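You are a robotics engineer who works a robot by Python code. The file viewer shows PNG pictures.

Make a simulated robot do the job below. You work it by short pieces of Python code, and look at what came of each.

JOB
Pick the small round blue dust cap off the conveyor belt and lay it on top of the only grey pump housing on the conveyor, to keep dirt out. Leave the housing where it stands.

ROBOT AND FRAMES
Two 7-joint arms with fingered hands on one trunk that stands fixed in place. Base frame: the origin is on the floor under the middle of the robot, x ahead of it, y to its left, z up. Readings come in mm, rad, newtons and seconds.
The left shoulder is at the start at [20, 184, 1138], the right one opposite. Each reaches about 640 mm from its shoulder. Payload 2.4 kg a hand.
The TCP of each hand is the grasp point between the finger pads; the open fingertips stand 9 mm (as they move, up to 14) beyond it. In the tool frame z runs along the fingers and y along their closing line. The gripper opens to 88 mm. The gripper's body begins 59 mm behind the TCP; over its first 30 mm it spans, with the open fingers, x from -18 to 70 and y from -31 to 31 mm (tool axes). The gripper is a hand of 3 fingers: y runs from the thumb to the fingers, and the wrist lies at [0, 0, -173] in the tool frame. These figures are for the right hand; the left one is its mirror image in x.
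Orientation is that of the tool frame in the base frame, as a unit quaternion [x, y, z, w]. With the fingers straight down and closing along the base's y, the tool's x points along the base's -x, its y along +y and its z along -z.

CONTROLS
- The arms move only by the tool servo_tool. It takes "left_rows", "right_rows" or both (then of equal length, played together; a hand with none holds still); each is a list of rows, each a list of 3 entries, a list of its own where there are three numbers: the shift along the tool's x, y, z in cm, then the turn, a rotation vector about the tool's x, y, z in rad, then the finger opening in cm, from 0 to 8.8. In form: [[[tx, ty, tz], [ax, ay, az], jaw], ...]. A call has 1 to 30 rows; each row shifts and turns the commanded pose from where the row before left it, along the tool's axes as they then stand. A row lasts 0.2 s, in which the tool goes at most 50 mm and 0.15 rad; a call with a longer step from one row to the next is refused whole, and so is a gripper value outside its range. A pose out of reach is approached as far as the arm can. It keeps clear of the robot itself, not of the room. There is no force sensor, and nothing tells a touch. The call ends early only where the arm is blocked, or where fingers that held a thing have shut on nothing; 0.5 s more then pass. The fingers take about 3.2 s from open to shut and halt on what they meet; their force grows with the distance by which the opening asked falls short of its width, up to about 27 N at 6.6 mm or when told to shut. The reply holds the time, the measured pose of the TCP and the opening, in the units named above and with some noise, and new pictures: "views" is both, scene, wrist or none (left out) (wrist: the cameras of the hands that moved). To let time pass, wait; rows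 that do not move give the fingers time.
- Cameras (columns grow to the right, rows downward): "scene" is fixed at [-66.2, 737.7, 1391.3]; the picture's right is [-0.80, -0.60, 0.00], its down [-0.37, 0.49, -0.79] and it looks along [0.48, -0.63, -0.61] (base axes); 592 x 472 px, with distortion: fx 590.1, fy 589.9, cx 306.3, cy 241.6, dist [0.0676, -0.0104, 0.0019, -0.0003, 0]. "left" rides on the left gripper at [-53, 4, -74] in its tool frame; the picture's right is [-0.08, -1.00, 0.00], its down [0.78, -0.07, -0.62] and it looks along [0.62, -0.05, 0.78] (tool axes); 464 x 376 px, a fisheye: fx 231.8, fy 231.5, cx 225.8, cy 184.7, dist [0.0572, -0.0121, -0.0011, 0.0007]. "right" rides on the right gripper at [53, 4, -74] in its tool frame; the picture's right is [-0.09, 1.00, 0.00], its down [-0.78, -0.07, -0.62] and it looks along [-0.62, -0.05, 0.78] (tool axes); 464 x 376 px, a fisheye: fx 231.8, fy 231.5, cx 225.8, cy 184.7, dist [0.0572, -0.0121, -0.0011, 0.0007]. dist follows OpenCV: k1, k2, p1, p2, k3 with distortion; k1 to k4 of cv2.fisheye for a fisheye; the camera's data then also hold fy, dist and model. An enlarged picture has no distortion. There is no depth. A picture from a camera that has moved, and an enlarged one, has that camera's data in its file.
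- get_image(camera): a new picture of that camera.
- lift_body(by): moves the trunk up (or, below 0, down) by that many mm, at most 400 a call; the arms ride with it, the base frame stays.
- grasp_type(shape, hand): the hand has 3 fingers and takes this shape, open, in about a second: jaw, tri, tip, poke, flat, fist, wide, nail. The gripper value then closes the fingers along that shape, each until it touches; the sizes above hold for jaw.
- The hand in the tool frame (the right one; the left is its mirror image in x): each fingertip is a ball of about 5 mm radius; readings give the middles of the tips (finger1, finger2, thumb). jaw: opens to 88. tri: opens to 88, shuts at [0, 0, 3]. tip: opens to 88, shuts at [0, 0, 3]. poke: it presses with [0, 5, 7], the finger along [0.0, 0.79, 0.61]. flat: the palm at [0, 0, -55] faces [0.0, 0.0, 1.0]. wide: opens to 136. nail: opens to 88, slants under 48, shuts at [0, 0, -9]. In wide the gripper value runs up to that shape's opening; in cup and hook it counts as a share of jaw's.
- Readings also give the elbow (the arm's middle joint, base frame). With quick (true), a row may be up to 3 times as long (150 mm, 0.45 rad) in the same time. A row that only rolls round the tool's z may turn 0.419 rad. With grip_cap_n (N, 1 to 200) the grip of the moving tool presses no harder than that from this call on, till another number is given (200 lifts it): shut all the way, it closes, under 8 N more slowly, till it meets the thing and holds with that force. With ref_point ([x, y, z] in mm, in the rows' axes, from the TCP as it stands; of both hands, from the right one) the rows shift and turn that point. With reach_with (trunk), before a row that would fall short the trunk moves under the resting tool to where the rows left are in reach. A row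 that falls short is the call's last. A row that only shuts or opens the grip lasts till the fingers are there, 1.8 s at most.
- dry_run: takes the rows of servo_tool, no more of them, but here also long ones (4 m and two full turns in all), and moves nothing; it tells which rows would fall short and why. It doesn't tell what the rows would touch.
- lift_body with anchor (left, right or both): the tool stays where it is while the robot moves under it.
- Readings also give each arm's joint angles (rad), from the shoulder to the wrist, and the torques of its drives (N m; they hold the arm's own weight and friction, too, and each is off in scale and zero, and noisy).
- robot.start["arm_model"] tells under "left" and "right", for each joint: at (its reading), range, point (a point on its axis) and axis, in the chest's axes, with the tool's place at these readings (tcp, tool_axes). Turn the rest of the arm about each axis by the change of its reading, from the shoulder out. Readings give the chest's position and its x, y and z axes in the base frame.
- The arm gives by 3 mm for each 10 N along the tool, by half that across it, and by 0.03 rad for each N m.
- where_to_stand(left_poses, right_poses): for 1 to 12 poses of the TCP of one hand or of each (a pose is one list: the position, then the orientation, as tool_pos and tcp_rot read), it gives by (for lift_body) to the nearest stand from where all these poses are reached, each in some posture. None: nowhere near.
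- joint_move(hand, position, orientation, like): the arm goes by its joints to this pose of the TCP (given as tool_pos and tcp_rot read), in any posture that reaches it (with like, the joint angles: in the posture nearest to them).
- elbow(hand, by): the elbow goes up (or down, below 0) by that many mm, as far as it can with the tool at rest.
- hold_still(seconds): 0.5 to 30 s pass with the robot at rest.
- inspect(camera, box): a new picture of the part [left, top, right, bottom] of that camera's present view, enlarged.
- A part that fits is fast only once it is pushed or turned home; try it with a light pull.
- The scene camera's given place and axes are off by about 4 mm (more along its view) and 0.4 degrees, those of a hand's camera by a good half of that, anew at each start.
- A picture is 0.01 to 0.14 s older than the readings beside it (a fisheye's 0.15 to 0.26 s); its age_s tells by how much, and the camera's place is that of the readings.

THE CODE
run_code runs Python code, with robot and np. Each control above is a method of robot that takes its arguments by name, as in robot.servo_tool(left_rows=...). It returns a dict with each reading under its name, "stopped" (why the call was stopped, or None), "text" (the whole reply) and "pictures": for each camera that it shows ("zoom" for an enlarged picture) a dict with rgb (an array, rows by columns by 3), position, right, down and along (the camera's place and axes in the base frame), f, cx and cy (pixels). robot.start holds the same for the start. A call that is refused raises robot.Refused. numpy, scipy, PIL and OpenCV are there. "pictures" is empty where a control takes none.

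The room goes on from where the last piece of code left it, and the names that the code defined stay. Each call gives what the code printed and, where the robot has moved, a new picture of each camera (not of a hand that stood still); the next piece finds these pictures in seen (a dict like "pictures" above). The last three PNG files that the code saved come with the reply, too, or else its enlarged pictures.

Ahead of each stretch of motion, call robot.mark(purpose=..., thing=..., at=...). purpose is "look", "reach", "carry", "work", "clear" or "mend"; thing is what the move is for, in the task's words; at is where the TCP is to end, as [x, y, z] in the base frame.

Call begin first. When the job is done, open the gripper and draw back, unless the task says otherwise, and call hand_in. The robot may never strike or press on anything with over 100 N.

Request:
begin()

```text
The code runs in /workdir/runs/start0.
t: 0.0
left_tool_pos: [258.0, 354.6, 1103.2]
left_tcp_rot: [0.0, 1.0, 0.001, -0.001]
left_gripper_width: 88.2
left_shape: jaw
left_fingertips: [[-7.7, 49.1, 3.0], [7.5, 48.7, 3.0], [0.3, -50.3, 3.4]]
left_joint angles: [2.852, 0.052, -0.702, 1.822, 0.168, -1.07, 0.799]
left_joint torques: [4.05, -2.19, -0.49, -1.92, 0.07, 0.01, 0.09]
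left_elbow: [105.6, 215.3, 1359.5]
right_tool_pos: [324.4, 31.3, 1080.2]
right_tcp_rot: [0.0, 1.0, 0.0, 0.0]
right_gripper_width: 88.1
right_shape: jaw
right_fingertips: [[8.4, 49.6, 4.5], [-8.2, 49.0, 3.8], [-0.5, -50.0, 3.3]]
right_joint angles: [2.464, -0.152, 0.805, 1.363, -0.407, -1.211, -0.681]
right_joint torques: [4.99, 1.57, 0.97, -2.75, -0.07, -0.11, 0.02]
right_elbow: [180.5, -126.6, 1307.1]
trunk travel left (down, up): [-351.0, 479.0]
chest position: [0.2, -0.0, 1136.7]
chest axes: [[1.0, 0.0, -0.0002], [0.0, 1.0, -0.0001], [0.0002, 0.0001, 1.0]]
at 0 s; pictures: scene, right, left
```

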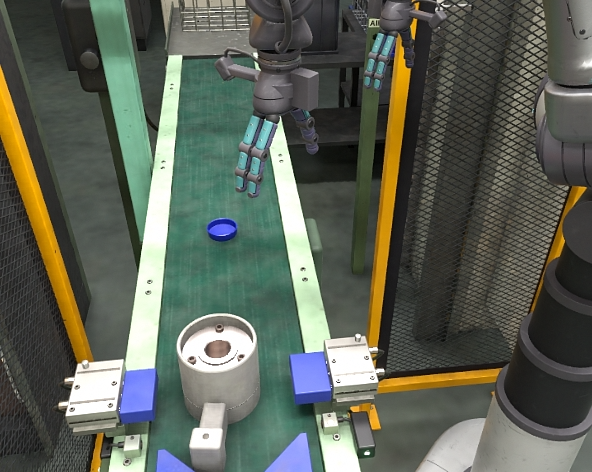

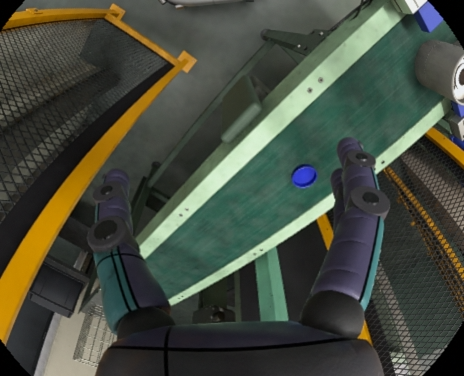

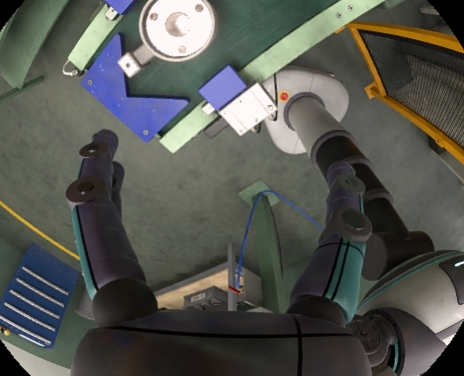

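```python
import json
S=robot.start
print(S.keys())
for k,p in S['pictures'].items():
    print(k,{a:b for a,b in p.items() if a!='rgb'})
print(S['arm_model'])
z1=robot.inspect(camera='scene',box=[180,195,270,267])
z2=robot.inspect(camera='scene',box=[140,300,320,472])
z3=robot.inspect(camera='left',box=[110,0,230,97])
for z in (z1,z2,z3):
    print(z['text']); print({a:b for a,b in z['pictures']['zoom'].items() if a!='rgb'}, z['pictures']['zoom']['rgb'].shape)
```

```text
dict_keys(['stopped', 'text', 't', 'left_tool_pos', 'left_tcp_rot', 'left_gripper_width', 'left_shape', 'left_fingertips', 'left_joint angles', 'left_joint torques', 'left_elbow', 'right_tool_pos', 'right_tcp_rot', 'right_gripper_width', 'right_shape', 'right_fingertips', 'right_joint angles', 'right_joint torques', 'right_elbow', 'trunk travel left (down, up)', 'chest position', 'chest axes', 'pictures', 'arm_model'])
scene {'position': array([ -66.2,  737.7, 1391.3]), 'right': array([-0.7963, -0.6049,  0.    ]), 'down': array([-0.3702,  0.4873, -0.7909]), 'along': array([ 0.4785, -0.6298, -0.6119]), 'f': 590.1, 'cx': 306.3, 'cy': 241.6, 'fy': 589.9, 'dist': array([ 0.0676, -0.0104,  0.0019, -0.0003,  0.    ]), 'model': 'radial', 'age_s': 0.103}
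right {'position': array([ 271. ,   35.2, 1153.6]), 'right': array([0.0849, 0.9964, 0.    ]), 'down': array([ 0.7806, -0.0664,  0.6216]), 'along': array([ 0.6193, -0.0527, -0.7833]), 'f': 231.8, 'cx': 225.8, 'cy': 184.7, 'fy': 231.5, 'dist': array([ 0.0572, -0.0121, -0.0011,  0.0007]), 'model': 'fisheye', 'age_s': 0.208}
left {'position': array([ 310. ,  358.7, 1176.9]), 'right': array([ 0.0837, -0.9965, -0.    ]), 'down': array([-0.7801, -0.0655,  0.6223]), 'along': array([-0.62  , -0.0521, -0.7828]), 'f': 231.8, 'cx': 225.8, 'cy': 184.7, 'fy': 231.5, 'dist': array([ 0.0572, -0.0121, -0.0011,  0.0007]), 'model': 'fisheye', 'age_s': 0.256}
{'left': {'at': [2.85152, 0.05166, -0.70162, 1.82247, 0.16825, -1.06919, 0.79919], 'range': [[-1.15192, 2.96706], [-0.40143, 2.56563], [-2.56563, 2.56563], [0.03491, 2.51327], [-2.86234, 2.86234], [-2.00713, 2.00713], [-3.00197, 3.00197]], 'point': [[19.7, 123.1, 0.2], [19.7, 184.2, 0.3], [40.2, 187.9, 68.9], [106.9, 213.4, 222.6], [163.3, 262.1, 211.3], [257.7, 353.9, 139.2], [257.7, 353.9, 84.2]], 'axis': [[0.0, -1.0, -0.0001], [-0.9583, 0.0, 0.2858], [-0.2854, -0.0515, -0.957], [-0.6298, 0.7628, 0.1467], [-0.6286, -0.6115, 0.4806], [0.6973, -0.7168, 0.0001], [-0.0002, -0.0001, 1.0]], 'slides': [False, False, False, False, False, False, False], 'tcp': [257.7, 353.9, -33.9], 'tool_axes': [[-1.0, 0.0, -0.0002], [0.0, 1.0, 0.0001], [0.0002, 0.0001, -1.0]]}, 'right': {'at': [2.46423, -0.15219, 0.80407, 1.36363, -0.40614, -1.21196, -0.68015], 'range': [[-1.15192, 2.96706], [-0.40143, 2.56563], [-2.56563, 2.56563], [0.03491, 2.51327], [-2.86234, 2.86234], [-2.00713, 2.00713], [-3.00197, 3.00197]], 'point': [[19.7, -123.3, 0.2], [19.7, -184.4, 0.2], [64.2, -173.6, 55.5], [180.3, -129.6, 170.9], [235.3, -78.1, 168.7], [323.8, 31.2, 116.1], [323.9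, 31.2, 61.1]], 'axis': [[0.0, -1.0, -0.0001], [0.7794, 0.0001, -0.6265], [0.6193, 0.1515, 0.7704], [-0.6272, 0.6858, 0.3693], [0.5896, 0.7278, -0.3502], [0.7772, -0.6293, 0.0008], [0.0012, 0.0003, -1.0]], 'slides': [False, False, False, False, False, False, False], 'tcp': [324.0, 31.2, -57.0], 'tool_axes': [[-1.0, 0.0004, -0.0012], [0.0004, 1.0, 0.0003], [0.0012, 0.0003, -1.0]]}}
6.60 times; it has an f, cx and cy of its own
{'position': array([ -66.2,  737.7, 1391.3]), 'right': array([-0.7963, -0.6049,  0.    ]), 'down': array([-0.3702,  0.4873, -0.7909]), 'along': array([ 0.4785, -0.6298, -0.6119]), 'f': 3896.6, 'cx': 831.2, 'cy': 308.0, 'age_s': 0.103} (476, 592, 3)
2.80 times; it has an f, cx and cy of its own
{'position': array([ -66.2,  737.7, 1391.3]), 'right': array([-0.7963, -0.6049,  0.    ]), 'down': array([-0.3702,  0.4873, -0.7909]), 'along': array([ 0.4785, -0.6298, -0.6119]), 'f': 1655.1, 'cx': 508.4, 'cy': -162.6, 'age_s': 0.103} (476, 592, 3)
2.86 times; it has an f, cx and cy of its own
{'position': array([ 310. ,  358.7, 1176.9]), 'right': array([ 0.0837, -0.9965, -0.    ]), 'down': array([-0.7801, -0.0655,  0.6223]), 'along': array([-0.62  , -0.0521, -0.7828]), 'f': 663.2, 'cx': 449.2, 'cy': 721.4, 'age_s': 0.256} (464, 464, 3)
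at 0 s; pictures: 002_zoom.png, 003_zoom.png, 004_zoom.png
```

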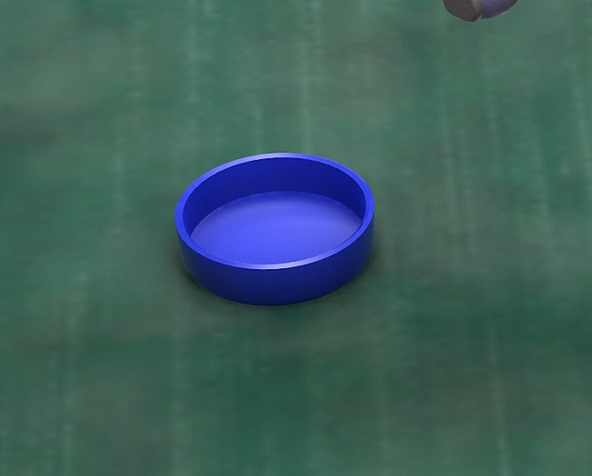

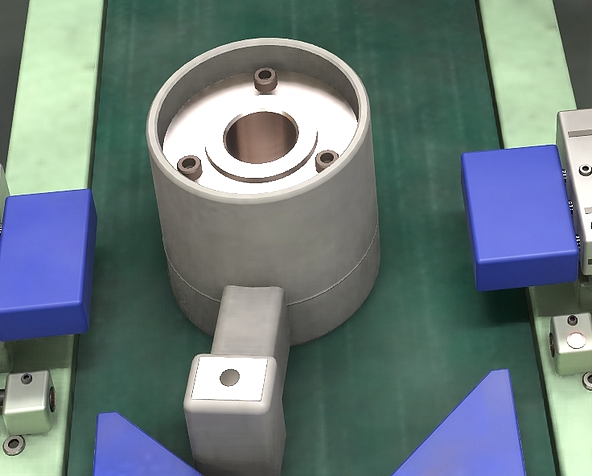

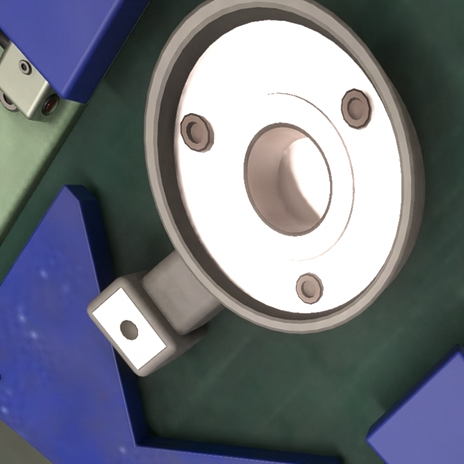

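```python
z4=robot.inspect(camera='right',box=[274,146,334,206])
z5=robot.inspect(camera='scene',box=[168,300,268,380])
z6=robot.inspect(camera='right',box=[384,30,464,110])
for z in (z4,z5,z6):
    print(z['text']); print({a:b for a,b in z['pictures']['zoom'].items() if a!='rgb'}, z['pictures']['zoom']['rgb'].shape)
```

```text
6.89 times; it has an f, cx and cy of its own
{'position': array([ 271. ,   35.2, 1153.6]), 'right': array([0.0849, 0.9964, 0.    ]), 'down': array([ 0.7806, -0.0664,  0.6216]), 'along': array([ 0.6193, -0.0527, -0.7833]), 'f': 1596.8, 'cx': -336.7, 'cy': 296.9, 'age_s': 0.208} (464, 464, 3)
5.95 times; it has an f, cx and cy of its own
{'position': array([ -66.2,  737.7, 1391.3]), 'right': array([-0.7963, -0.6049,  0.    ]), 'down': array([-0.3702,  0.4873, -0.7909]), 'along': array([ 0.4785, -0.6298, -0.6119]), 'f': 3510.5, 'cx': 818.7, 'cy': -344.4, 'age_s': 0.103} (476, 592, 3)
1.14 times; it has an f, cx and cy of its own
{'position': array([ 271. ,   35.2, 1153.6]), 'right': array([0.0849, 0.9964, 0.    ]), 'down': array([ 0.7806, -0.0664,  0.6216]), 'along': array([ 0.6193, -0.0527, -0.7833]), 'f': 263.8, 'cx': -102.1, 'cy': 565.6, 'age_s': 0.208} (464, 464, 3)
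at 0 s; pictures: 005_zoom.png, 006_zoom.png, 007_zoom.png
```

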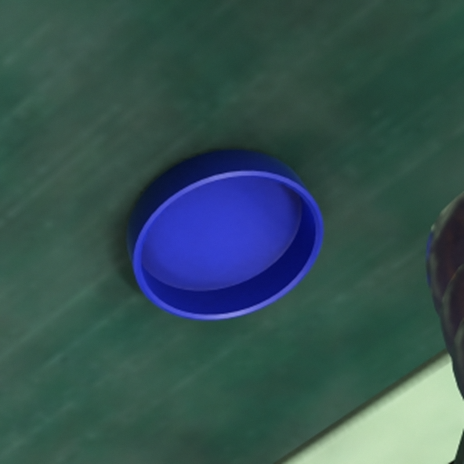

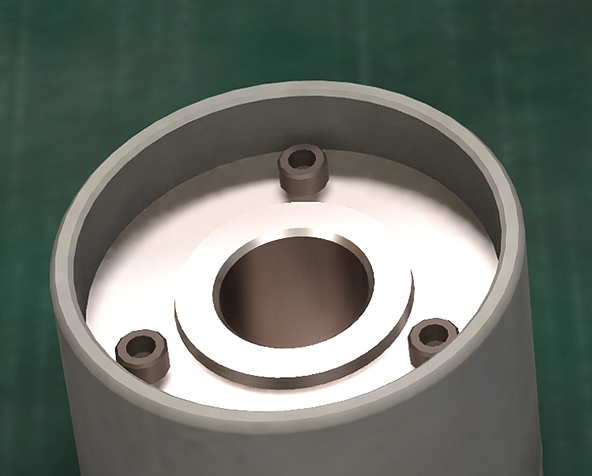

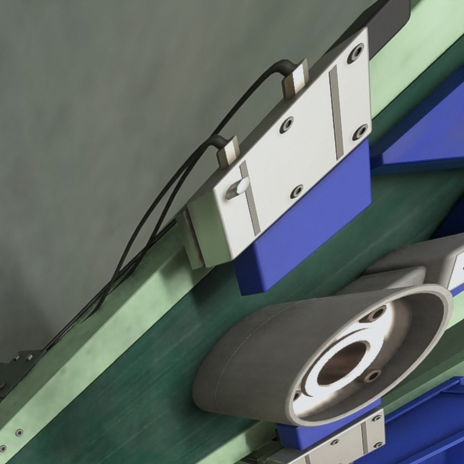

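```python
from scipy.optimize import least_squares
from scipy.spatial.transform import Rotation as Rot
import cv2
from PIL import Image
Z=lambda z:z['pictures']['zoom']
def ray(p,u,v):
    d=p['along']+p['right']*(u-p['cx'])/p['f']+p['down']*(v-p['cy'])/p['f']
    return p['position'],d/np.linalg.norm(d)
def tri(rs):
    A=np.zeros((3,3));b=np.zeros(3)
    for o,d in rs:
        M=np.eye(3)-np.outer(d,d);A+=M;b+=M@o
    x=np.linalg.solve(A,b)
    return x.round(1),[round(float(np.linalg.norm(np.cross(x-o,d))),1) for o,d in rs]
def onz(p,u,v,z):
    o,d=ray(p,u,v);return o+d*(z-o[2])/d[2]
def proj(p,X):
    d=np.asarray(X)-p['position'];w=d@p['along']
    return np.stack([p['cx']+p['f']*(d@p['right'])/w,p['cy']+p['f']*(d@p['down'])/w],-1)
print('cap rim',tri([ray(Z(z1),275,211),ray(Z(z4),228,245)]))
print('bore',tri([ray(Z(z5),293,288),ray(Z(z3),288,179)]))
print('bore3',tri([ray(Z(z5),293,288),ray(Z(z3),288,179),ray(Z(z6),343,363)]))
print('screw far',tri([ray(Z(z5),302,158),ray(Z(z3),356,106)]))
print('screw left',tri([ray(Z(z5),141,346),ray(Z(z3),195,131),ray(Z(z6),374,377)]))
print('screw right',tri([ray(Z(z5),434,335),ray(Z(z3),309,289),ray(Z(z6),378,314)]))
print('port',tri([ray(Z(z2),230,377),ray(Z(z3),129,330)]))
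def fitc(p,pts,z):
    P=np.array([onz(p,u,v,z)[:2] for u,v in pts])
    r=least_squares(lambda c:np.linalg.norm(P-c[:2],axis=1)-c[2],[*P.mean(0),20])
    return r.x.round(1),np.abs(r.fun).max().round(2)
c=tri([ray(Z(z1),275,211),ray(Z(z4),228,245)])[0]
print(fitc(Z(z1),[(175,219),(375,204),(281,153),(268,269)],c[2]))
print(fitc(Z(z4),[(133,265),(323,228),(246,171),(210,320)],c[2]))
```

```text
cap rim (array([550.2, 171. , 788.8]), [3.3, 3.3])
bore (array([309.3, 418.7, 858.1]), [0.2, 0.2])
bore3 (array([308.3, 419.9, 862.4]), [1.9, 2.1, 2.0])
screw far (array([331.2, 393.1, 860.6]), [0.3, 0.3])
screw left (array([319.5, 450.8, 866.1]), [2.4, 1.9, 2.8])
screw right (array([275.9, 413.5, 865.4]), [2.2, 2.1, 2.5])
port (array([250.2, 499.6, 831.1]), [0.4, 0.4])
(array([545.9, 172.1,  25.8]), np.float64(0.18))
(array([555.4, 172.2,  26.4]), np.float64(0.0))
at 0 s; pictures: none, as the robot has not moved
```

```python
def fitmulti(views,x0):
    def res(c):
        out=[]
        for p,pts in views:
            P=np.array([onz(p,u,v,c[2])[:2] for u,v in pts])
            out+=list(np.linalg.norm(P-c[:2],axis=1)-c[3])
        return out
    r=least_squares(res,x0);return r.x.round(1),np.abs(r.fun).max().round(2)
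print('boss',fitc(Z(z5),[(174,308),(412,272),(290,378),(290,202)],858))
print('bore',fitc(Z(z5),[(212,295),(375,281),(290,348),(297,228)],858))
print('rim inner',fitmulti([(Z(z5),[(73,272),(501,235),(300,96),(280,411)]),(Z(z3),[(158,130),(401,200),(315,321),(250,9)])],[309,419,870,44]))
for zz in (864,867,870,873,876): print(zz,fitc(Z(z5),[(73,272),(501,235),(300,96),(280,411)],zz))
for zz in (850,853,856): print('floor',zz,fitc(Z(z5),[(86,320),(497,255),(250,153),(360,154),(130,215)],zz))
# cap height
for zz in (780,778,776,774):
    print(zz, np.linalg.norm(onz(Z(z1),277,304,zz)[:2]-[545.9,172.1]))
def quat(tilt,yaw=0):
    R=Rot.from_euler('z',yaw,degrees=True)*Rot.from_euler('y',-tilt,degrees=True)*Rot.from_quat([0,1,0,0])
    return R
for t in (0,15,20,25,30,35,40):
    print(t,quat(t).as_matrix()[:,2].round(2),robot.where_to_stand(left_poses=[[553,172,786,*quat(t).as_quat()]])['text'])
```

```text
boss (array([309.3, 418.4,  23.8]), np.float64(0.11))
bore (array([309.3, 418.3,  16.2]), np.float64(0.12))
rim inner (array([308.2, 418.9, 871.2,  42.5]), np.float64(0.73))
864 (array([313.6, 414.6,  42.7]), np.float64(0.08))
867 (array([311.4, 416.5,  42.5]), np.float64(0.07))
870 (array([309.3, 418.3,  42.2]), np.float64(0.07))
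873 (array([307.1, 420.1,  42. ]), np.float64(0.07))
876 (array([305. , 422. ,  41.8]), np.float64(0.07))
floor 850 (array([313.6, 415.4,  42. ]), np.float64(0.99))
floor 853 (array([311.5, 417.2,  41.8]), np.float64(0.99))
floor 856 (array([309.4, 418.9,  41.6]), np.float64(0.98))
780 28.939734276338328
778 26.315818483860195
776 23.69375310368347
774 21.074228834611546
0 [ 0.  0. -1.] by: None
15 [ 0.26  0.   -0.97] by: None
20 [ 0.34  0.   -0.94] by: None
25 [ 0.42  0.   -0.91] by: None
30 [ 0.5   0.   -0.87] by: None
35 [ 0.57  0.   -0.82] by: -200.0
40 [ 0.64  0.   -0.77] by: -200.0
at 0 s; pictures: scene
```

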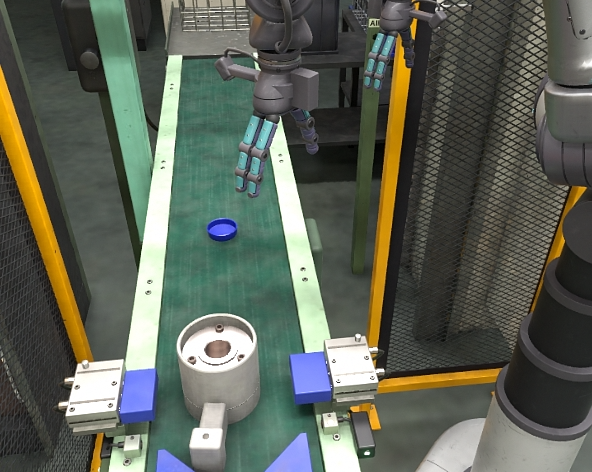

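```python
def rayfull(p,u,v):
    K=np.array([[p['f'],0,p['cx']],[0,p.get('fy',p['f']),p['cy']],[0,0,1]])
    pt=np.array([[[u,v]]],float)
    if p.get('model')=='fisheye': n=cv2.fisheye.undistortPoints(pt,K,np.array(p['dist']))[0,0]
    elif 'dist' in p: n=cv2.undistortPoints(pt,K,np.array(p['dist']))[0,0]
    else: return ray(p,u,v)
    d=p['along']+p['right']*n[0]+p['down']*n[1]
    return p['position'],d/np.linalg.norm(d)
def onzf(p,u,v,z):
    o,d=rayfull(p,u,v);return (o+d*(z-o[2])/d[2]).round(0)
sc=S['pictures']['scene']
for n,(u,v,z) in dict(post=(140,215,770),railL1=(149,286,785),railR1=(304,274,785),railR2=(281,158,785),ypost=(372,415,0),clampR=(350,360,815),clampL=(98,385,815)).items():
    print(n,onzf(sc,u,v,z))
for zz in (770,775,780,785): print(zz,fitc(Z(z2),[(378,280),(340,322),(295,345),(200,328),(178,300)],zz))
def pose(r): return np.array(r['left_tool_pos']),Rot.from_quat(r['left_tcp_rot'])
def rows_from(p0,R0,path):
    rows=[];p,R=np.array(p0,float),R0
    for (q,Q,j) in path:
        rows.append([(R.inv().apply(np.array(q)-p)/10).tolist(),(R.inv()*Q).as_rotvec().tolist(),float(j)])
        p,R=np.array(q,float),Q
    return rows
def seg(p0,R0,j0,p1,R1,j1,n,ease=True):
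    out=[];rv=(R0.inv()*R1).as_rotvec()
    for i in range(1,n+1):
        s=i/n
        if ease: s=0.5-0.5*np.cos(np.pi*s)
        out.append((np.array(p0)*(1-s)+np.array(p1)*s,R0*Rot.from_rotvec(rv*s),j0+(j1-j0)*s))
    return out
p0,R0=pose(S)
for t in (24,27,30,33):
  for tgt in ([552,172,982],[525,173,1045]):
    rows=rows_from(p0,R0,seg(p0,R0,8.8,tgt,quat(t),7.2,14))
    print(t,tgt,robot.dry_run(left_rows=rows)['text'])
za=robot.inspect(camera='scene',box=[205,40,345,205])
zb=robot.inspect(camera='scene',box=[340,0,450,95])
```

```text
post [708. 218. 770.]
railL1 [532. 346. 785.]
railR1 [361. 182. 785.]
railR2 [619. -78. 785.]
ypost [ 400. -178.    0.]
clampR [193. 306. 815.]
clampL [414. 520. 815.]
770 (array([312.9, 415.3,  48.6]), np.float64(0.97))
775 (array([309.8, 417.9,  48.2]), np.float64(0.96))
780 (array([306.8, 420.5,  47.8]), np.float64(0.95))
785 (array([303.7, 423.1,  47.4]), np.float64(0.95))
24 [552, 172, 982] every row is in reach
left fingertips at the last pose, as now bent (base frame): [[561.0, 220.0, 984.0], [546.0, 220.0, 977.0], [553.0, 121.0, 981.0]]
24 [525, 173, 1045] every row is in reach
left fingertips at the last pose, as now bent (base frame): [[534.0, 221.0, 1047.0], [519.0, 221.0, 1040.0], [526.0, 122.0, 1044.0]]
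27 [552, 172, 982] every row is in reach
left fingertips at the last pose, as now bent (base frame): [[561.0, 220.0, 984.0], [547.0, 220.0, 977.0], [554.0, 121.0, 981.0]]
27 [525, 173, 1045] every row is in reach
left fingertips at the last pose, as now bent (base frame): [[534.0, 221.0, 1047.0], [519.0, 221.0, 1040.0], [526.0, 122.0, 1044.0]]
30 [552, 172, 982] every row is in reach
left fingertips at the last pose, as now bent (base frame): [[561.0, 220.0, 985.0], [547.0, 220.0, 977.0], [554.0, 121.0, 981.0]]
30 [525, 173, 1045] every row is in reach
left fingertips at the last pose, as now bent (base frame): [[533.0, 221.0, 1047.0], [520.0, 221.0, 1039.0], [526.0, 122.0, 1044.0]]
33 [552, 172, 982] every row is in reach
left fingertips at the last pose, as now bent (base frame): [[561.0, 220.0, 985.0], [547.0, 220.0, 976.0], [554.0, 121.0, 981.0]]
33 [525, 173, 1045] every row is in reach
left fingertips at the last pose, as now bent (base frame): [[533.0, 221.0, 1048.0], [520.0, 221.0, 1039.0], [527.0, 122.0, 1044.0]]
at 0 s; pictures: scene, 024_zoom.png, 025_zoom.png
```

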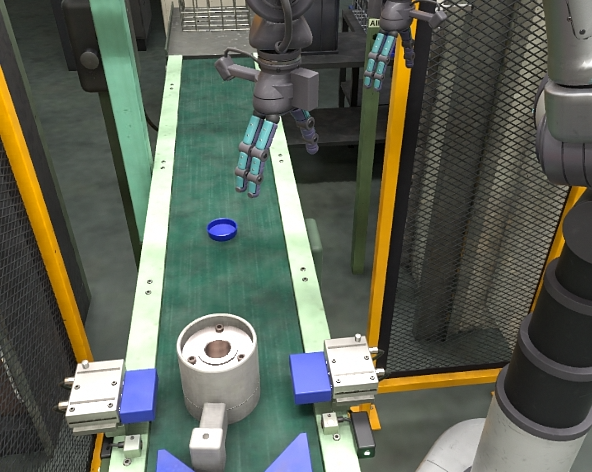

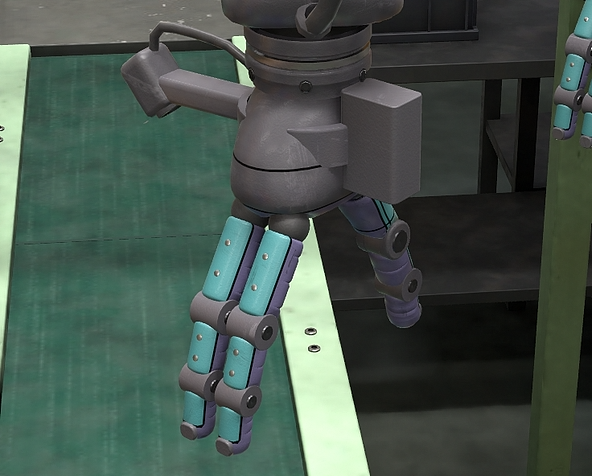

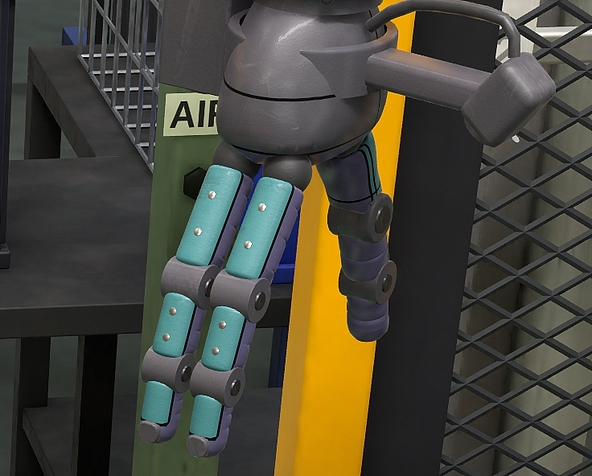

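```python
robot.mark(purpose='reach',thing='blue dust cap',at=[528,172,833])
Rg=quat(27)
p0,R0=pose(S)
r=robot.servo_tool(left_rows=rows_from(p0,R0,seg(p0,R0,8.8,[528,172,1029],Rg,7.0,13)),views='wrist')
print(r['text'])
hi=r
def zoomat(cam,pic,X,half):
    d=np.asarray(X,float)-pic['position'];c=np.array([[[d@pic['right'],d@pic['down'],d@pic['along']]]])
    K=np.array([[pic['f'],0,pic['cx']],[0,pic['fy'],pic['cy']],[0,0,1]])
    if pic['model']=='fisheye': uv=cv2.fisheye.projectPoints(c,np.zeros(3),np.zeros(3),K,np.array(pic['dist']))[0][0,0]
    else: uv=cv2.projectPoints(c,np.zeros(3),np.zeros(3),K,np.array(pic['dist']))[0][0,0]
    H,W=pic['rgb'].shape[:2]
    box=[int(max(0,uv[0]-half)),int(max(0,uv[1]-half)),int(min(W,uv[0]+half)),int(min(H,uv[1]+half))]
    return Z(robot.inspect(camera=cam,box=box))
c_hi=zoomat('left',r['pictures']['left'],[551,172,785],35)
if r['stopped'] is None:
    r=robot.lift_body(by=-196)
    print(r['text'])
    g=robot.get_image(camera='left');lo=r
    c_lo=zoomat('left',g['pictures']['left'],[551,172,785],75)
    s_lo=zoomat('scene',sc,[540,172,810],45)
```

```text
t: 3.0
left_tool_pos: [528.4, 172.4, 1030.1]
left_tcp_rot: [-0.001, 0.973, 0.0, 0.233]
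left_gripper_width: 71.2
left_shape: jaw
left_fingertips: [[-7.5, 40.5, 4.1], [7.7, 40.2, 4.1], [-0.4, -40.5, 3.5]]
left_joint angles: [2.11, -0.204, -0.36, 0.963, 0.557, -0.761, 1.326]
left_joint torques: [8.25, -0.14, -0.98, -1.98, 0.1, 0.24, 0.09]
left_elbow: [232.1, 145.2, 1237.9]
right_tool_pos: [324.8, 31.3, 1079.9]
right_tcp_rot: [0.0, 1.0, 0.0, 0.0]
right_gripper_width: 88.1
right_shape: jaw
right_fingertips: [[8.4, 49.6, 4.5], [-8.2, 49.0, 3.8], [-0.5, -50.0, 3.3]]
right_joint angles: [2.463, -0.154, 0.805, 1.361, -0.407, -1.215, -0.681]
right_joint torques: [4.96, 1.51, 0.94, -2.78, -0.08, -0.12, 0.0]
right_elbow: [180.5, -126.6, 1307.1]
left joints allow a turn about the tool's z of: [5.061, -1.92]
trunk travel left (down, up): [-351.0, 479.0]
chest position: [0.5, -1.3, 1136.4]
chest axes: [[1.0, 0.0, -0.0004], [0.0, 1.0, 0.0], [0.0004, 0.0, 1.0]]
t: 6.0
left_tool_pos: [528.9, 172.1, 833.7]
left_tcp_rot: [0.001, 0.972, -0.001, 0.234]
left_gripper_width: 71.2
left_shape: jaw
left_fingertips: [[-7.5, 40.5, 4.1], [7.7, 40.2, 4.1], [-0.4, -40.5, 3.5]]
left_joint angles: [2.107, -0.209, -0.37, 0.962, 0.572, -0.763, 1.318]
left_joint torques: [8.03, 0.18, -0.92, -1.84, 0.09, 0.22, 0.06]
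left_elbow: [237.5, 140.0, 1042.7]
right_tool_pos: [325.7, 32.2, 884.7]
right_tcp_rot: [0.0, 1.0, 0.0, 0.0]
right_gripper_width: 88.1
right_shape: jaw
right_fingertips: [[8.4, 49.6, 4.5], [-8.2, 49.0, 3.8], [-0.5, -50.0, 3.3]]
right_joint angles: [2.463, -0.15, 0.806, 1.361, -0.408, -1.215, -0.679]
right_joint torques: [4.57, 1.28, 0.82, -2.42, -0.12, -0.03, 0.03]
right_elbow: [183.2, -130.0, 1112.5]
trunk travel left (down, up): [-155.0, 675.0]
chest position: [0.9, -0.8, 940.9]
chest axes: [[1.0, 0.0, -0.0003], [0.0, 1.0, -0.0001], [0.0003, 0.0001, 1.0]]
at 6 s; pictures: scene, right, left, 028_zoom.png, 031_zoom.png, 032_zoom.png
```

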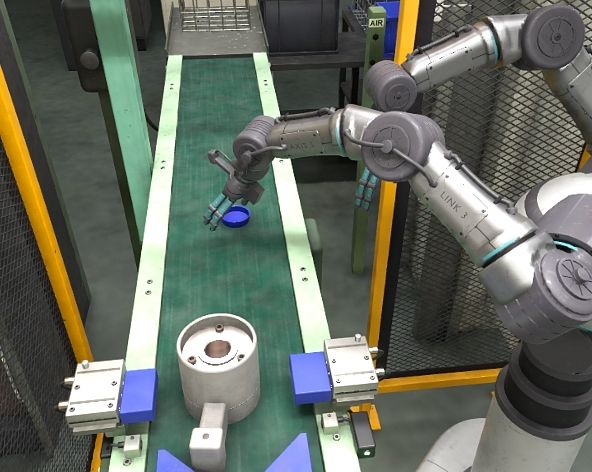

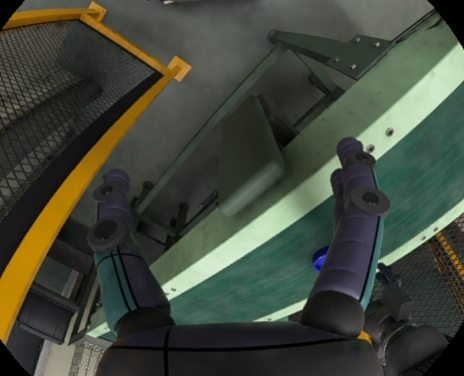

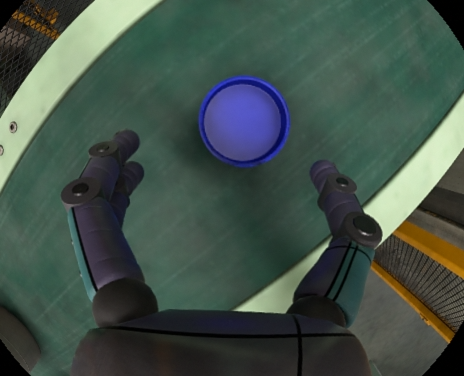

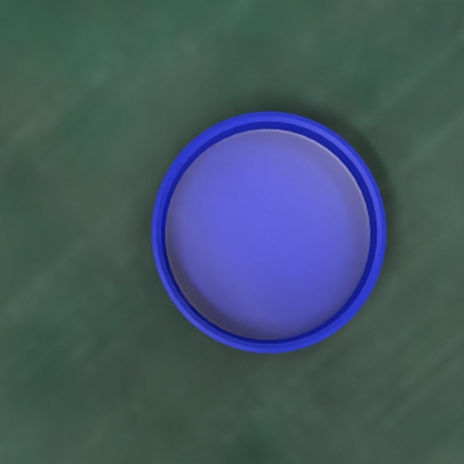

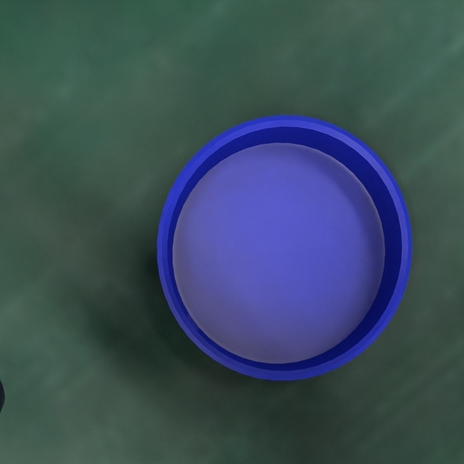

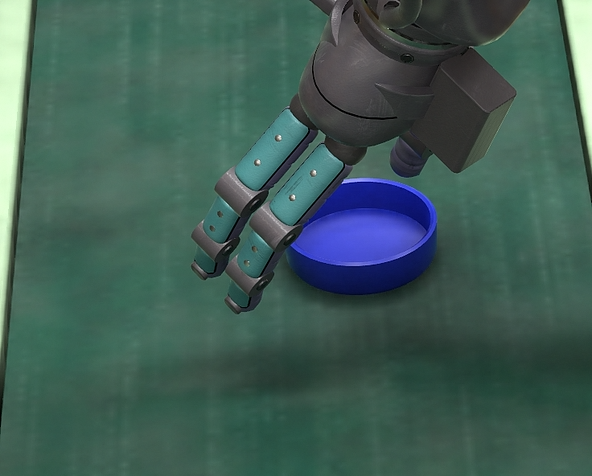

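```python
import time
def blue_outline(p):
    im=p['rgb'].astype(float)
    m=((im[...,2]-im[...,1])>35).astype(np.uint8)
    cs,_=cv2.findContours(m,cv2.RETR_EXTERNAL,cv2.CHAIN_APPROX_NONE)
    return max(cs,key=cv2.contourArea)[:,0,:].astype(float)
o_hi=blue_outline(c_hi)[::5];o_lo=blue_outline(c_lo)[::5]
for zz in (782,785,788,791,794):
    print(zz,fitc(c_hi,o_hi,zz),fitc(c_lo,o_lo,zz))
time.sleep(2)
g=robot.get_image(camera='left');print(g['text'])
c2=zoomat('left',g['pictures']['left'],[545,150,785],85)
print(fitc(c2,blue_outline(c2)[::5],788))
print(c_hi['position'],c_lo['position'],c2['position'])
s2=zoomat('scene',sc,[545,150,800],45)
```

```text
782 (array([554.6, 165.1,  27. ]), np.float64(0.13)) (array([552.8, 160.8,  28.2]), np.float64(0.14))
785 (array([554.5, 165.2,  26.7]), np.float64(0.12)) (array([552.5, 161.2,  27.6]), np.float64(0.14))
788 (array([554.4, 165.3,  26.5]), np.float64(0.12)) (array([552.3, 161.5,  27. ]), np.float64(0.14))
791 (array([554.3, 165.4,  26.2]), np.float64(0.12)) (array([552. , 161.9,  26.4]), np.float64(0.14))
794 (array([554.1, 165.5,  26. ]), np.float64(0.12)) (array([551.8, 162.2,  25.8]), np.float64(0.13))
taken
(array([552.3, 161.5,  27. ]), np.float64(0.19))
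[ 540.7  176.2 1119.9] [540.9 177.4 923.5] [540.9 177.4 923.5]
at 6 s; pictures: 035_zoom.png, 036_zoom.png
```

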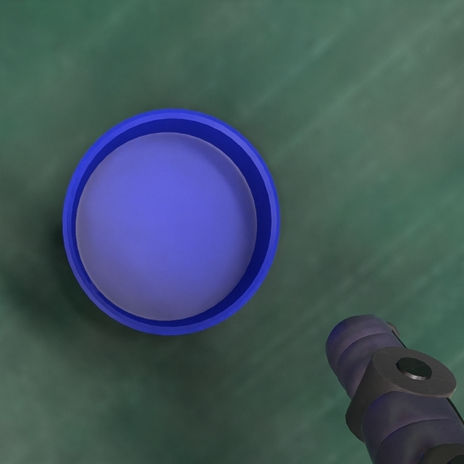

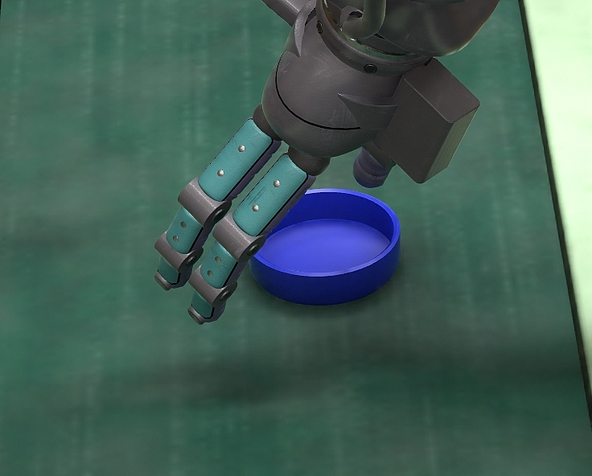

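```python
print('scene now',fitc(s2,[(400,225),(325,189),(322,277),(255,257)],789))
print('tri',tri([ray(s2,325,233),ray(c2,171,222)]))
def tips(r):
    p,R=pose(r);return p+R.apply(np.array(r['left_fingertips']))
print(tips(lo),proj(s2,tips(lo)),proj(c2,tips(lo)))
print('start tips',proj(Z(za),tips(S)))
L=g['pictures']['left']
print('rail screws left cam',onzf(L,13,127,785),onzf(L,0,151,785))
print('rail screws scene',onzf(sc,149,281,785),onzf(sc,149,292,785))
print({a:b for a,b in L.items() if a!='rgb'})
print({a:b for a,b in s2.items() if a!='rgb'})
Image.fromarray(hi['pictures']['left']['rgb']).resize((928,752)).save('hi.png')
gs=robot.get_image(camera='scene')['pictures']['scene']
Image.fromarray(np.hstack([sc['rgb'][150:330,120:340],gs['rgb'][150:330,120:340]])).resize((1320,540)).save('cmp.png')
gr=robot.get_image(camera='right')['pictures']['right']
r2=zoomat('right',gr,[545,160,800],50)
Image.fromarray(r2['rgb']).save('r2.png')
print(proj(r2,np.array([[552,162,789],[552,172,789],[552,130,789]])),proj(r2,tips(lo)))
```

```text
scene now (array([553.7, 130. ,  25.7]), np.float64(0.02))
tri (array([543.6, 155.4, 805.6]), [11.6, 11.6])
[[537.5419194  212.57886912 833.40270604]
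 [524.00657101 212.3013158  826.48553117]
 [530.7513021  131.59112554 830.8253226 ]] [[168.75016148 254.71006565]
 [203.25319767 288.13616008]
 [362.76722729 152.85217041]] [[-111.46024596  272.37852722]
 [ -93.82682038  347.91639182]
 [ 355.90419524  345.09141733]]
start tips [[191.5126232  408.60230942]
 [228.14379091 423.50020034]
 [398.49478797 298.29934852]]
rail screws left cam [547. 332. 785.] [528. 348. 785.]
rail screws scene [541. 339. 785.] [522. 355. 785.]
{'position': array([540.9, 177.4, 923.5]), 'right': array([ 0.0748, -0.9964,  0.0393]), 'down': array([-0.9779, -0.0656,  0.1983]), 'along': array([-0.195 , -0.0533, -0.9794]), 'f': 231.8, 'cx': 225.8, 'cy': 184.7, 'fy': 231.5, 'dist': array([ 0.0572, -0.0121, -0.0011,  0.0007]), 'model': 'fisheye', 'age_s': 0.229}
{'position': array([ -66.2,  737.7, 1391.3]), 'right': array([-0.7963, -0.6049,  0.    ]), 'down': array([-0.3702,  0.4873, -0.7909]), 'along': array([ 0.4785, -0.6298, -0.6119]), 'f': 3122.8, 'cx': 698.8, 'cy': 378.7, 'age_s': 0.108}
[[182.77178815 182.84945154]
 [208.33760472 181.60270947]
 [101.55856421 186.80989388]] [[396.31969839 268.56183031]
 [398.85715548 228.24304894]
 [153.38938723 261.69674159]]
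at 6 s; pictures: hi.png, cmp.png, r2.png
```

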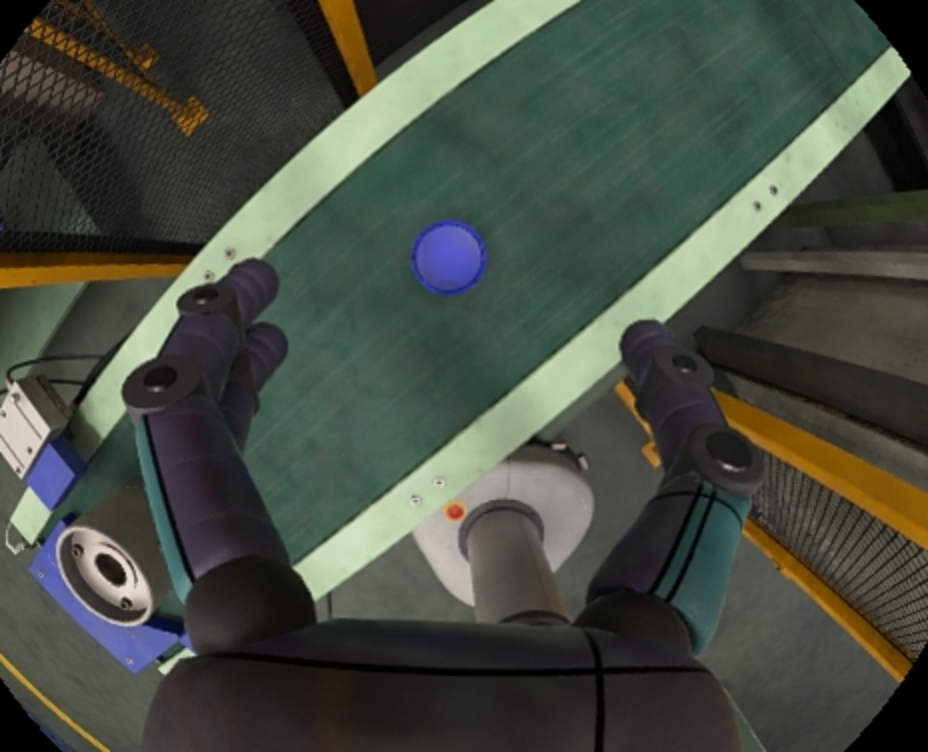

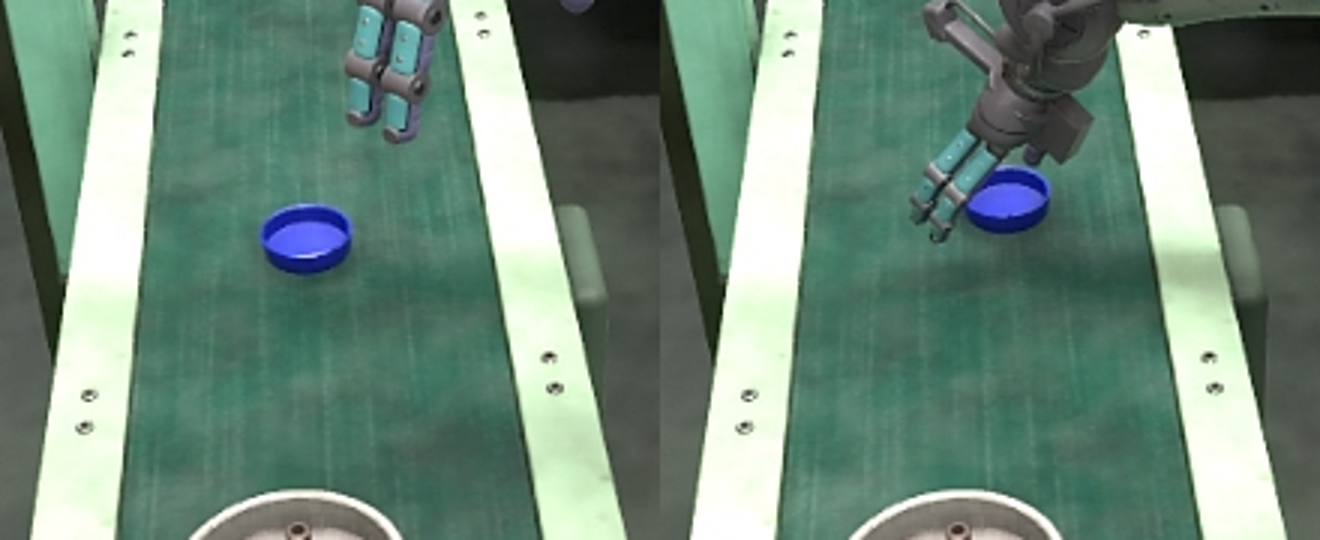

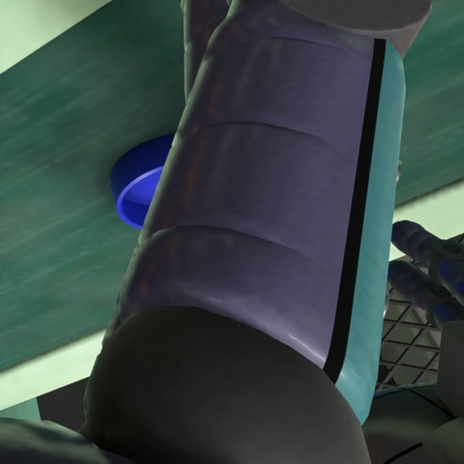

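```python
r=robot.hold_still(seconds=1.0);lo=r
print(r['t'],r['left_tool_pos'],r['left_tcp_rot'])
g=robot.get_image(camera='left')
c3=zoomat('left',g['pictures']['left'],[555,130,785],85)
s3=zoomat('scene',sc,[548,135,800],45)
for zz in (786,789,792,795): print(zz,fitc(c3,blue_outline(c3)[::5],zz))
```

```text
7.0 [528.8, 172.1, 833.2] [0.001, 0.972, -0.001, 0.234]
786 (array([568.1,  84.8,  28.4]), np.float64(2.13))
789 (array([567.5,  86.8,  27.7]), np.float64(2.09))
792 (array([566.9,  88.9,  27.1]), np.float64(2.04))
795 (array([566.3,  90.9,  26.5]), np.float64(1.99))
at 7 s; pictures: scene, 042_zoom.png, 043_zoom.png
```

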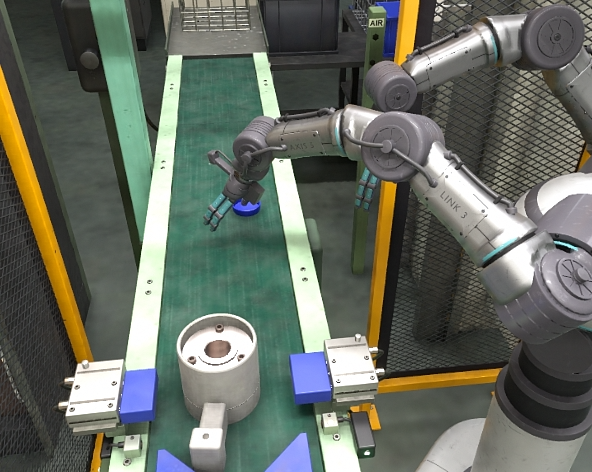

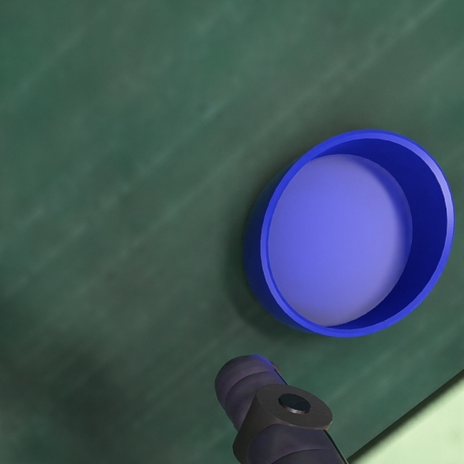

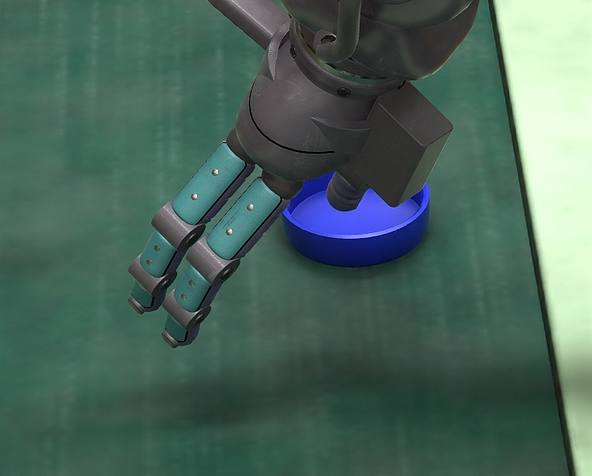

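```python
r=robot.hold_still(seconds=0.7);lo=r
print(r['t'],r['left_tool_pos'],r['left_tcp_rot'],r['chest position'])
g=robot.get_image(camera='left');L=g['pictures']['left']
c4=zoomat('left',L,[567,86,785],55)
s4=zoomat('scene',sc,[562,92,785],40)
r4=zoomat('right',robot.get_image(camera='right')['pictures']['right'],[567,86,785],35)
for zz in (786,789,792,795): print(zz,fitc(c4,blue_outline(c4)[::5],zz))
print(c3['position'],c4['position'],c3['along'],c4['along'])
```

```text
7.7 [528.0, 172.4, 832.6] [0.001, 0.972, -0.001, 0.234] [0.9, -0.9, 940.8]
786 (array([568.1,  84.9,  28.4]), np.float64(2.26))
789 (array([567.5,  86.9,  27.8]), np.float64(2.21))
792 (array([566.9,  88.9,  27.2]), np.float64(2.16))
795 (array([566.3,  90.9,  26.6]), np.float64(2.11))
[540.9 177.4 923. ] [540.9 177.4 923. ] [-0.1952 -0.0532 -0.9794] [-0.1952 -0.0532 -0.9794]
at 8 s; pictures: scene, 047_zoom.png, 048_zoom.png, 050_zoom.png
```

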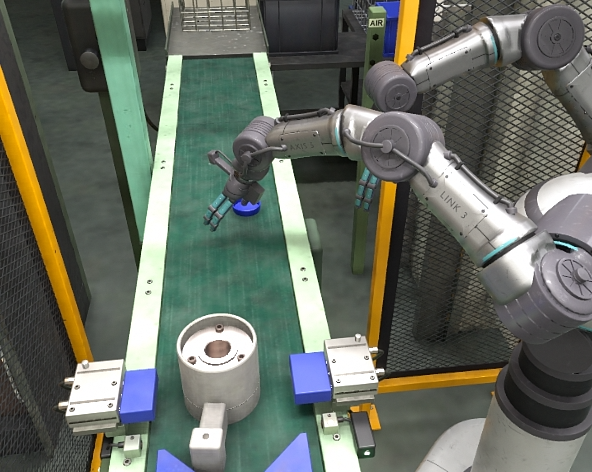

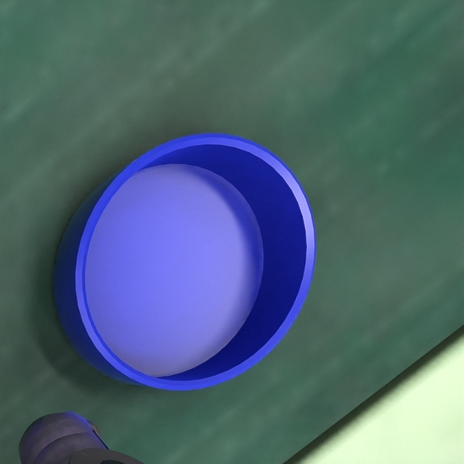

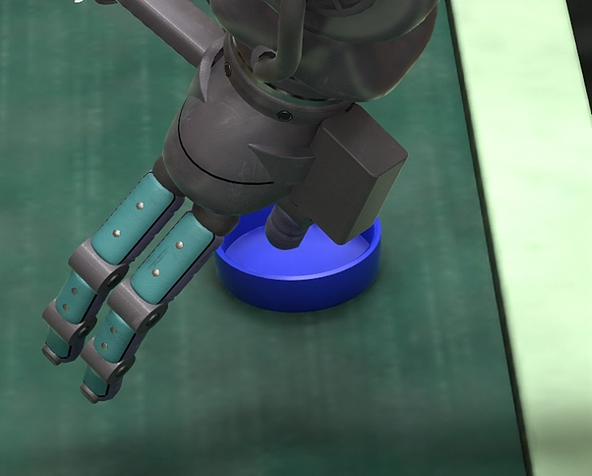

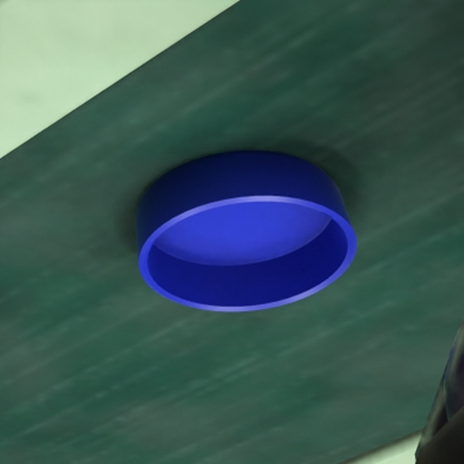

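```python
th=np.linspace(0,2*np.pi,120,endpoint=False)
def circ(c,r,n=None):
    P=np.stack([np.cos(th),np.sin(th),0*th],1)*r
    if n is not None: P=n.apply(P)
    return P+np.asarray(c)
def silres(p,pts,x,y,zt,rad,h):
    P=np.vstack([proj(p,circ([x,y,zt-0.3],rad)),proj(p,circ([x,y,zt-h+0.3],rad))]).astype(np.float32)
    hull=cv2.convexHull(P)
    sc_=((np.array([x,y,zt])-p['position'])@p['along'])/p['f']
    return np.array([cv2.pointPolygonTest(hull,(float(u),float(v)),True) for u,v in pts])*sc_
pl=[(205,133),(315,243),(178,390),(55,280),(280,160),(290,320),(130,162),(100,370),(240,372),(68,225)]
pr=[(245,151),(357,243),(238,311),(138,262),(136,215),(180,165),(320,172),(310,295),(170,300)]
ps=[(382,232),(297,311),(216,260),(240,299),(360,294)]
p1=[(175,219),(375,204),(281,153),(277,304),(200,282),(350,278)]
f=least_squares(lambda c:np.r_[silres(c4,pl,*c),silres(r4,pr,*c)],[567,86,790,26,12],diff_step=1e-3,x_scale=1,jac='3-point')
print('L+R',f.x.round(1),np.abs(f.fun).max())
for nm,p,pts in (('L',c4,pl),('R',r4,pr),('S',s4,ps),('S0',Z(z1),p1)):
  for zt in (789,792,795):
    f=least_squares(lambda c:silres(p,pts,c[0],c[1],zt,c[2],c[3]),[567,86 if nm!='S0' else 170,26,12],diff_step=1e-3,jac='3-point')
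    print(nm,zt,f.x.round(1),np.abs(f.fun).max().round(2))
# rail screws from several views
H=hi['pictures']['left']
print(tri([rayfull(H,230.5/2-.25,253.5/2-.25),rayfull(L,13,127)]))
p0,R0=pose(lo)
for t in (30,32,33,34,35,37):
    rows=rows_from(p0,R0,seg(p0,R0,7,[566,87,788],quat(t,-10),7,8))
    print(t,robot.dry_run(left_rows=rows)['text'])
```

```text
L+R [566.8  90.1 796.2  25.2  12.7] 1.0239686639412775
L 789 [568.2  85.5  26.8  10.2] 0.45
L 792 [567.6  87.6  26.2   9.9] 0.44
L 795 [567.   89.6  25.6   9.7] 0.43
R 789 [579.6  92.7  26.6  13.3] 0.93
R 792 [574.2  91.7  26.1  13. ] 0.91
R 795 [568.7  90.7  25.6  12.8] 0.9
S 789 [558.5  94.9  25.5   9.3] 0.01
S 792 [567.2  85.9  25.8  20.9] 0.02
S 795 [ 996.9 -356.3   43.4  444.4] 0.03
S0 789 [545.7 172.1  25.8  11. ] 0.53
S0 792 [542.7 174.9  25.7  11. ] 0.53
S0 795 [539.6 177.7  25.6  10.9] 0.52
(array([548.5, 327.9, 787.8]), [2.1, 2.1])
30 left hand would fall short: row 7 (row 7: the arm is stretched; short by 8.0 mm and 0.017 rad; no clear posture reaches the last pose from here; it does with the tool turned by [-0.087, -0.524, 0.0] rad about the base axes; with reach_with the robot looks for a place from which the rows are in reach)
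left fingertips at the last pose, as now bent (base frame): [[582.0, 124.0, 790.0], [568.0, 127.0, 782.0], [561.0, 46.0, 787.0]]
32 every row is in reach
left fingertips at the last pose, as now bent (base frame): [[582.0, 124.0, 790.0], [568.0, 126.0, 782.0], [561.0, 46.0, 787.0]]
33 every row is in reach
left fingertips at the last pose, as now bent (base frame): [[582.0, 124.0, 790.0], [569.0, 126.0, 782.0], [561.0, 46.0, 787.0]]
34 every row is in reach
left fingertips at the last pose, as now bent (base frame): [[582.0, 124.0, 791.0], [569.0, 126.0, 782.0], [561.0, 46.0, 787.0]]
35 every row is in reach
left fingertips at the last pose, as now bent (base frame): [[582.0, 124.0, 791.0], [569.0, 126.0, 782.0], [561.0, 46.0, 787.0]]
37 every row is in reach
left fingertips at the last pose, as now bent (base frame): [[582.0, 124.0, 791.0], [569.0, 126.0, 782.0], [561.0, 46.0, 787.0]]
at 8 s; pictures: scene
```

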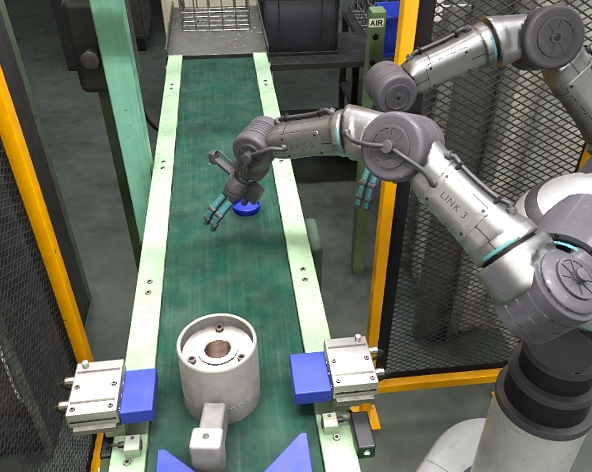

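```python
Rg=quat(34,-10)*Rot.from_euler('z',0,degrees=True)
pre=np.array([549,91,819.])
robot.mark(purpose='reach',thing='blue dust cap',at=pre.tolist())
cmd=(np.array([528.5,172.2,833.2]),quat(27))
rowsL=rows_from(*cmd,seg(*cmd,7,pre,Rg,7,7))
pR=np.array(lo['right_tool_pos']);RR=Rot.from_quat(lo['right_tcp_rot'])
rowsR=rows_from(pR,RR,seg(pR,RR,8.8,pR+[-5,-40,0],RR,8.8,7))
d=robot.dry_run(left_rows=rowsL,right_rows=rowsR)['text'];print(d)
if d.startswith('every'):
    r=robot.servo_tool(left_rows=rowsL,right_rows=rowsR,views='wrist');pg=r
    cmd=(pre,Rg)
    print(r['text'])
    L5=r['pictures']['left']
    c5=zoomat('left',L5,[567,88,788],75)
    s5=zoomat('scene',sc,[552,100,800],40)
    r5=zoomat('right',r['pictures']['right'],[560,88,800],45)
```

```text
every row is in reach
left fingertips at the last pose, as now bent (base frame): [[564.0, 128.0, 821.0], [551.0, 131.0, 812.0], [543.0, 50.0, 818.0]]
right fingertips at the last pose, as now bent (base frame): [[311.0, 40.0, 881.0], [327.0, 40.0, 881.0], [319.0, -59.0, 882.0]]
t: 9.4
left_tool_pos: [548.8, 91.9, 819.6]
left_tcp_rot: [0.082, 0.952, -0.027, 0.294]
left_gripper_width: 71.2
left_shape: jaw
left_fingertips: [[-7.5, 40.5, 4.1], [7.7, 40.2, 4.1], [-0.4, -40.5, 3.5]]
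left_joint angles: [2.018, -0.309, -0.284, 0.853, 0.592, -0.625, 1.285]
left_joint torques: [8.76, 0.75, -0.75, -1.76, 0.11, 0.23, 0.03]
left_elbow: [239.8, 116.7, 1020.9]
right_tool_pos: [320.6, -8.3, 884.4]
right_tcp_rot: [0.0, 1.0, 0.0, 0.0]
right_gripper_width: 88.1
right_shape: jaw
right_fingertips: [[8.4, 49.6, 4.5], [-8.2, 49.0, 3.8], [-0.5, -50.0, 3.3]]
right_joint angles: [2.527, -0.019, 0.764, 1.55, -0.44, -1.148, -0.709]
right_joint torques: [4.44, 1.06, 1.07, -2.95, -0.03, -0.19, -0.02]
right_elbow: [170.7, -161.5, 1124.9]
left joints allow a turn about the tool's z of: [4.887, -1.745]
right joints allow a turn about the tool's z of: [4.189, -2.618]
trunk travel left (down, up): [-155.0, 675.0]
chest position: [0.9, -0.9, 940.8]
chest axes: [[1.0, 0.0, -0.0003], [0.0, 1.0, 0.0], [0.0003, 0.0, 1.0]]
at 9 s; pictures: scene, right, left, 061_zoom.png, 062_zoom.png, 063_zoom.png
```

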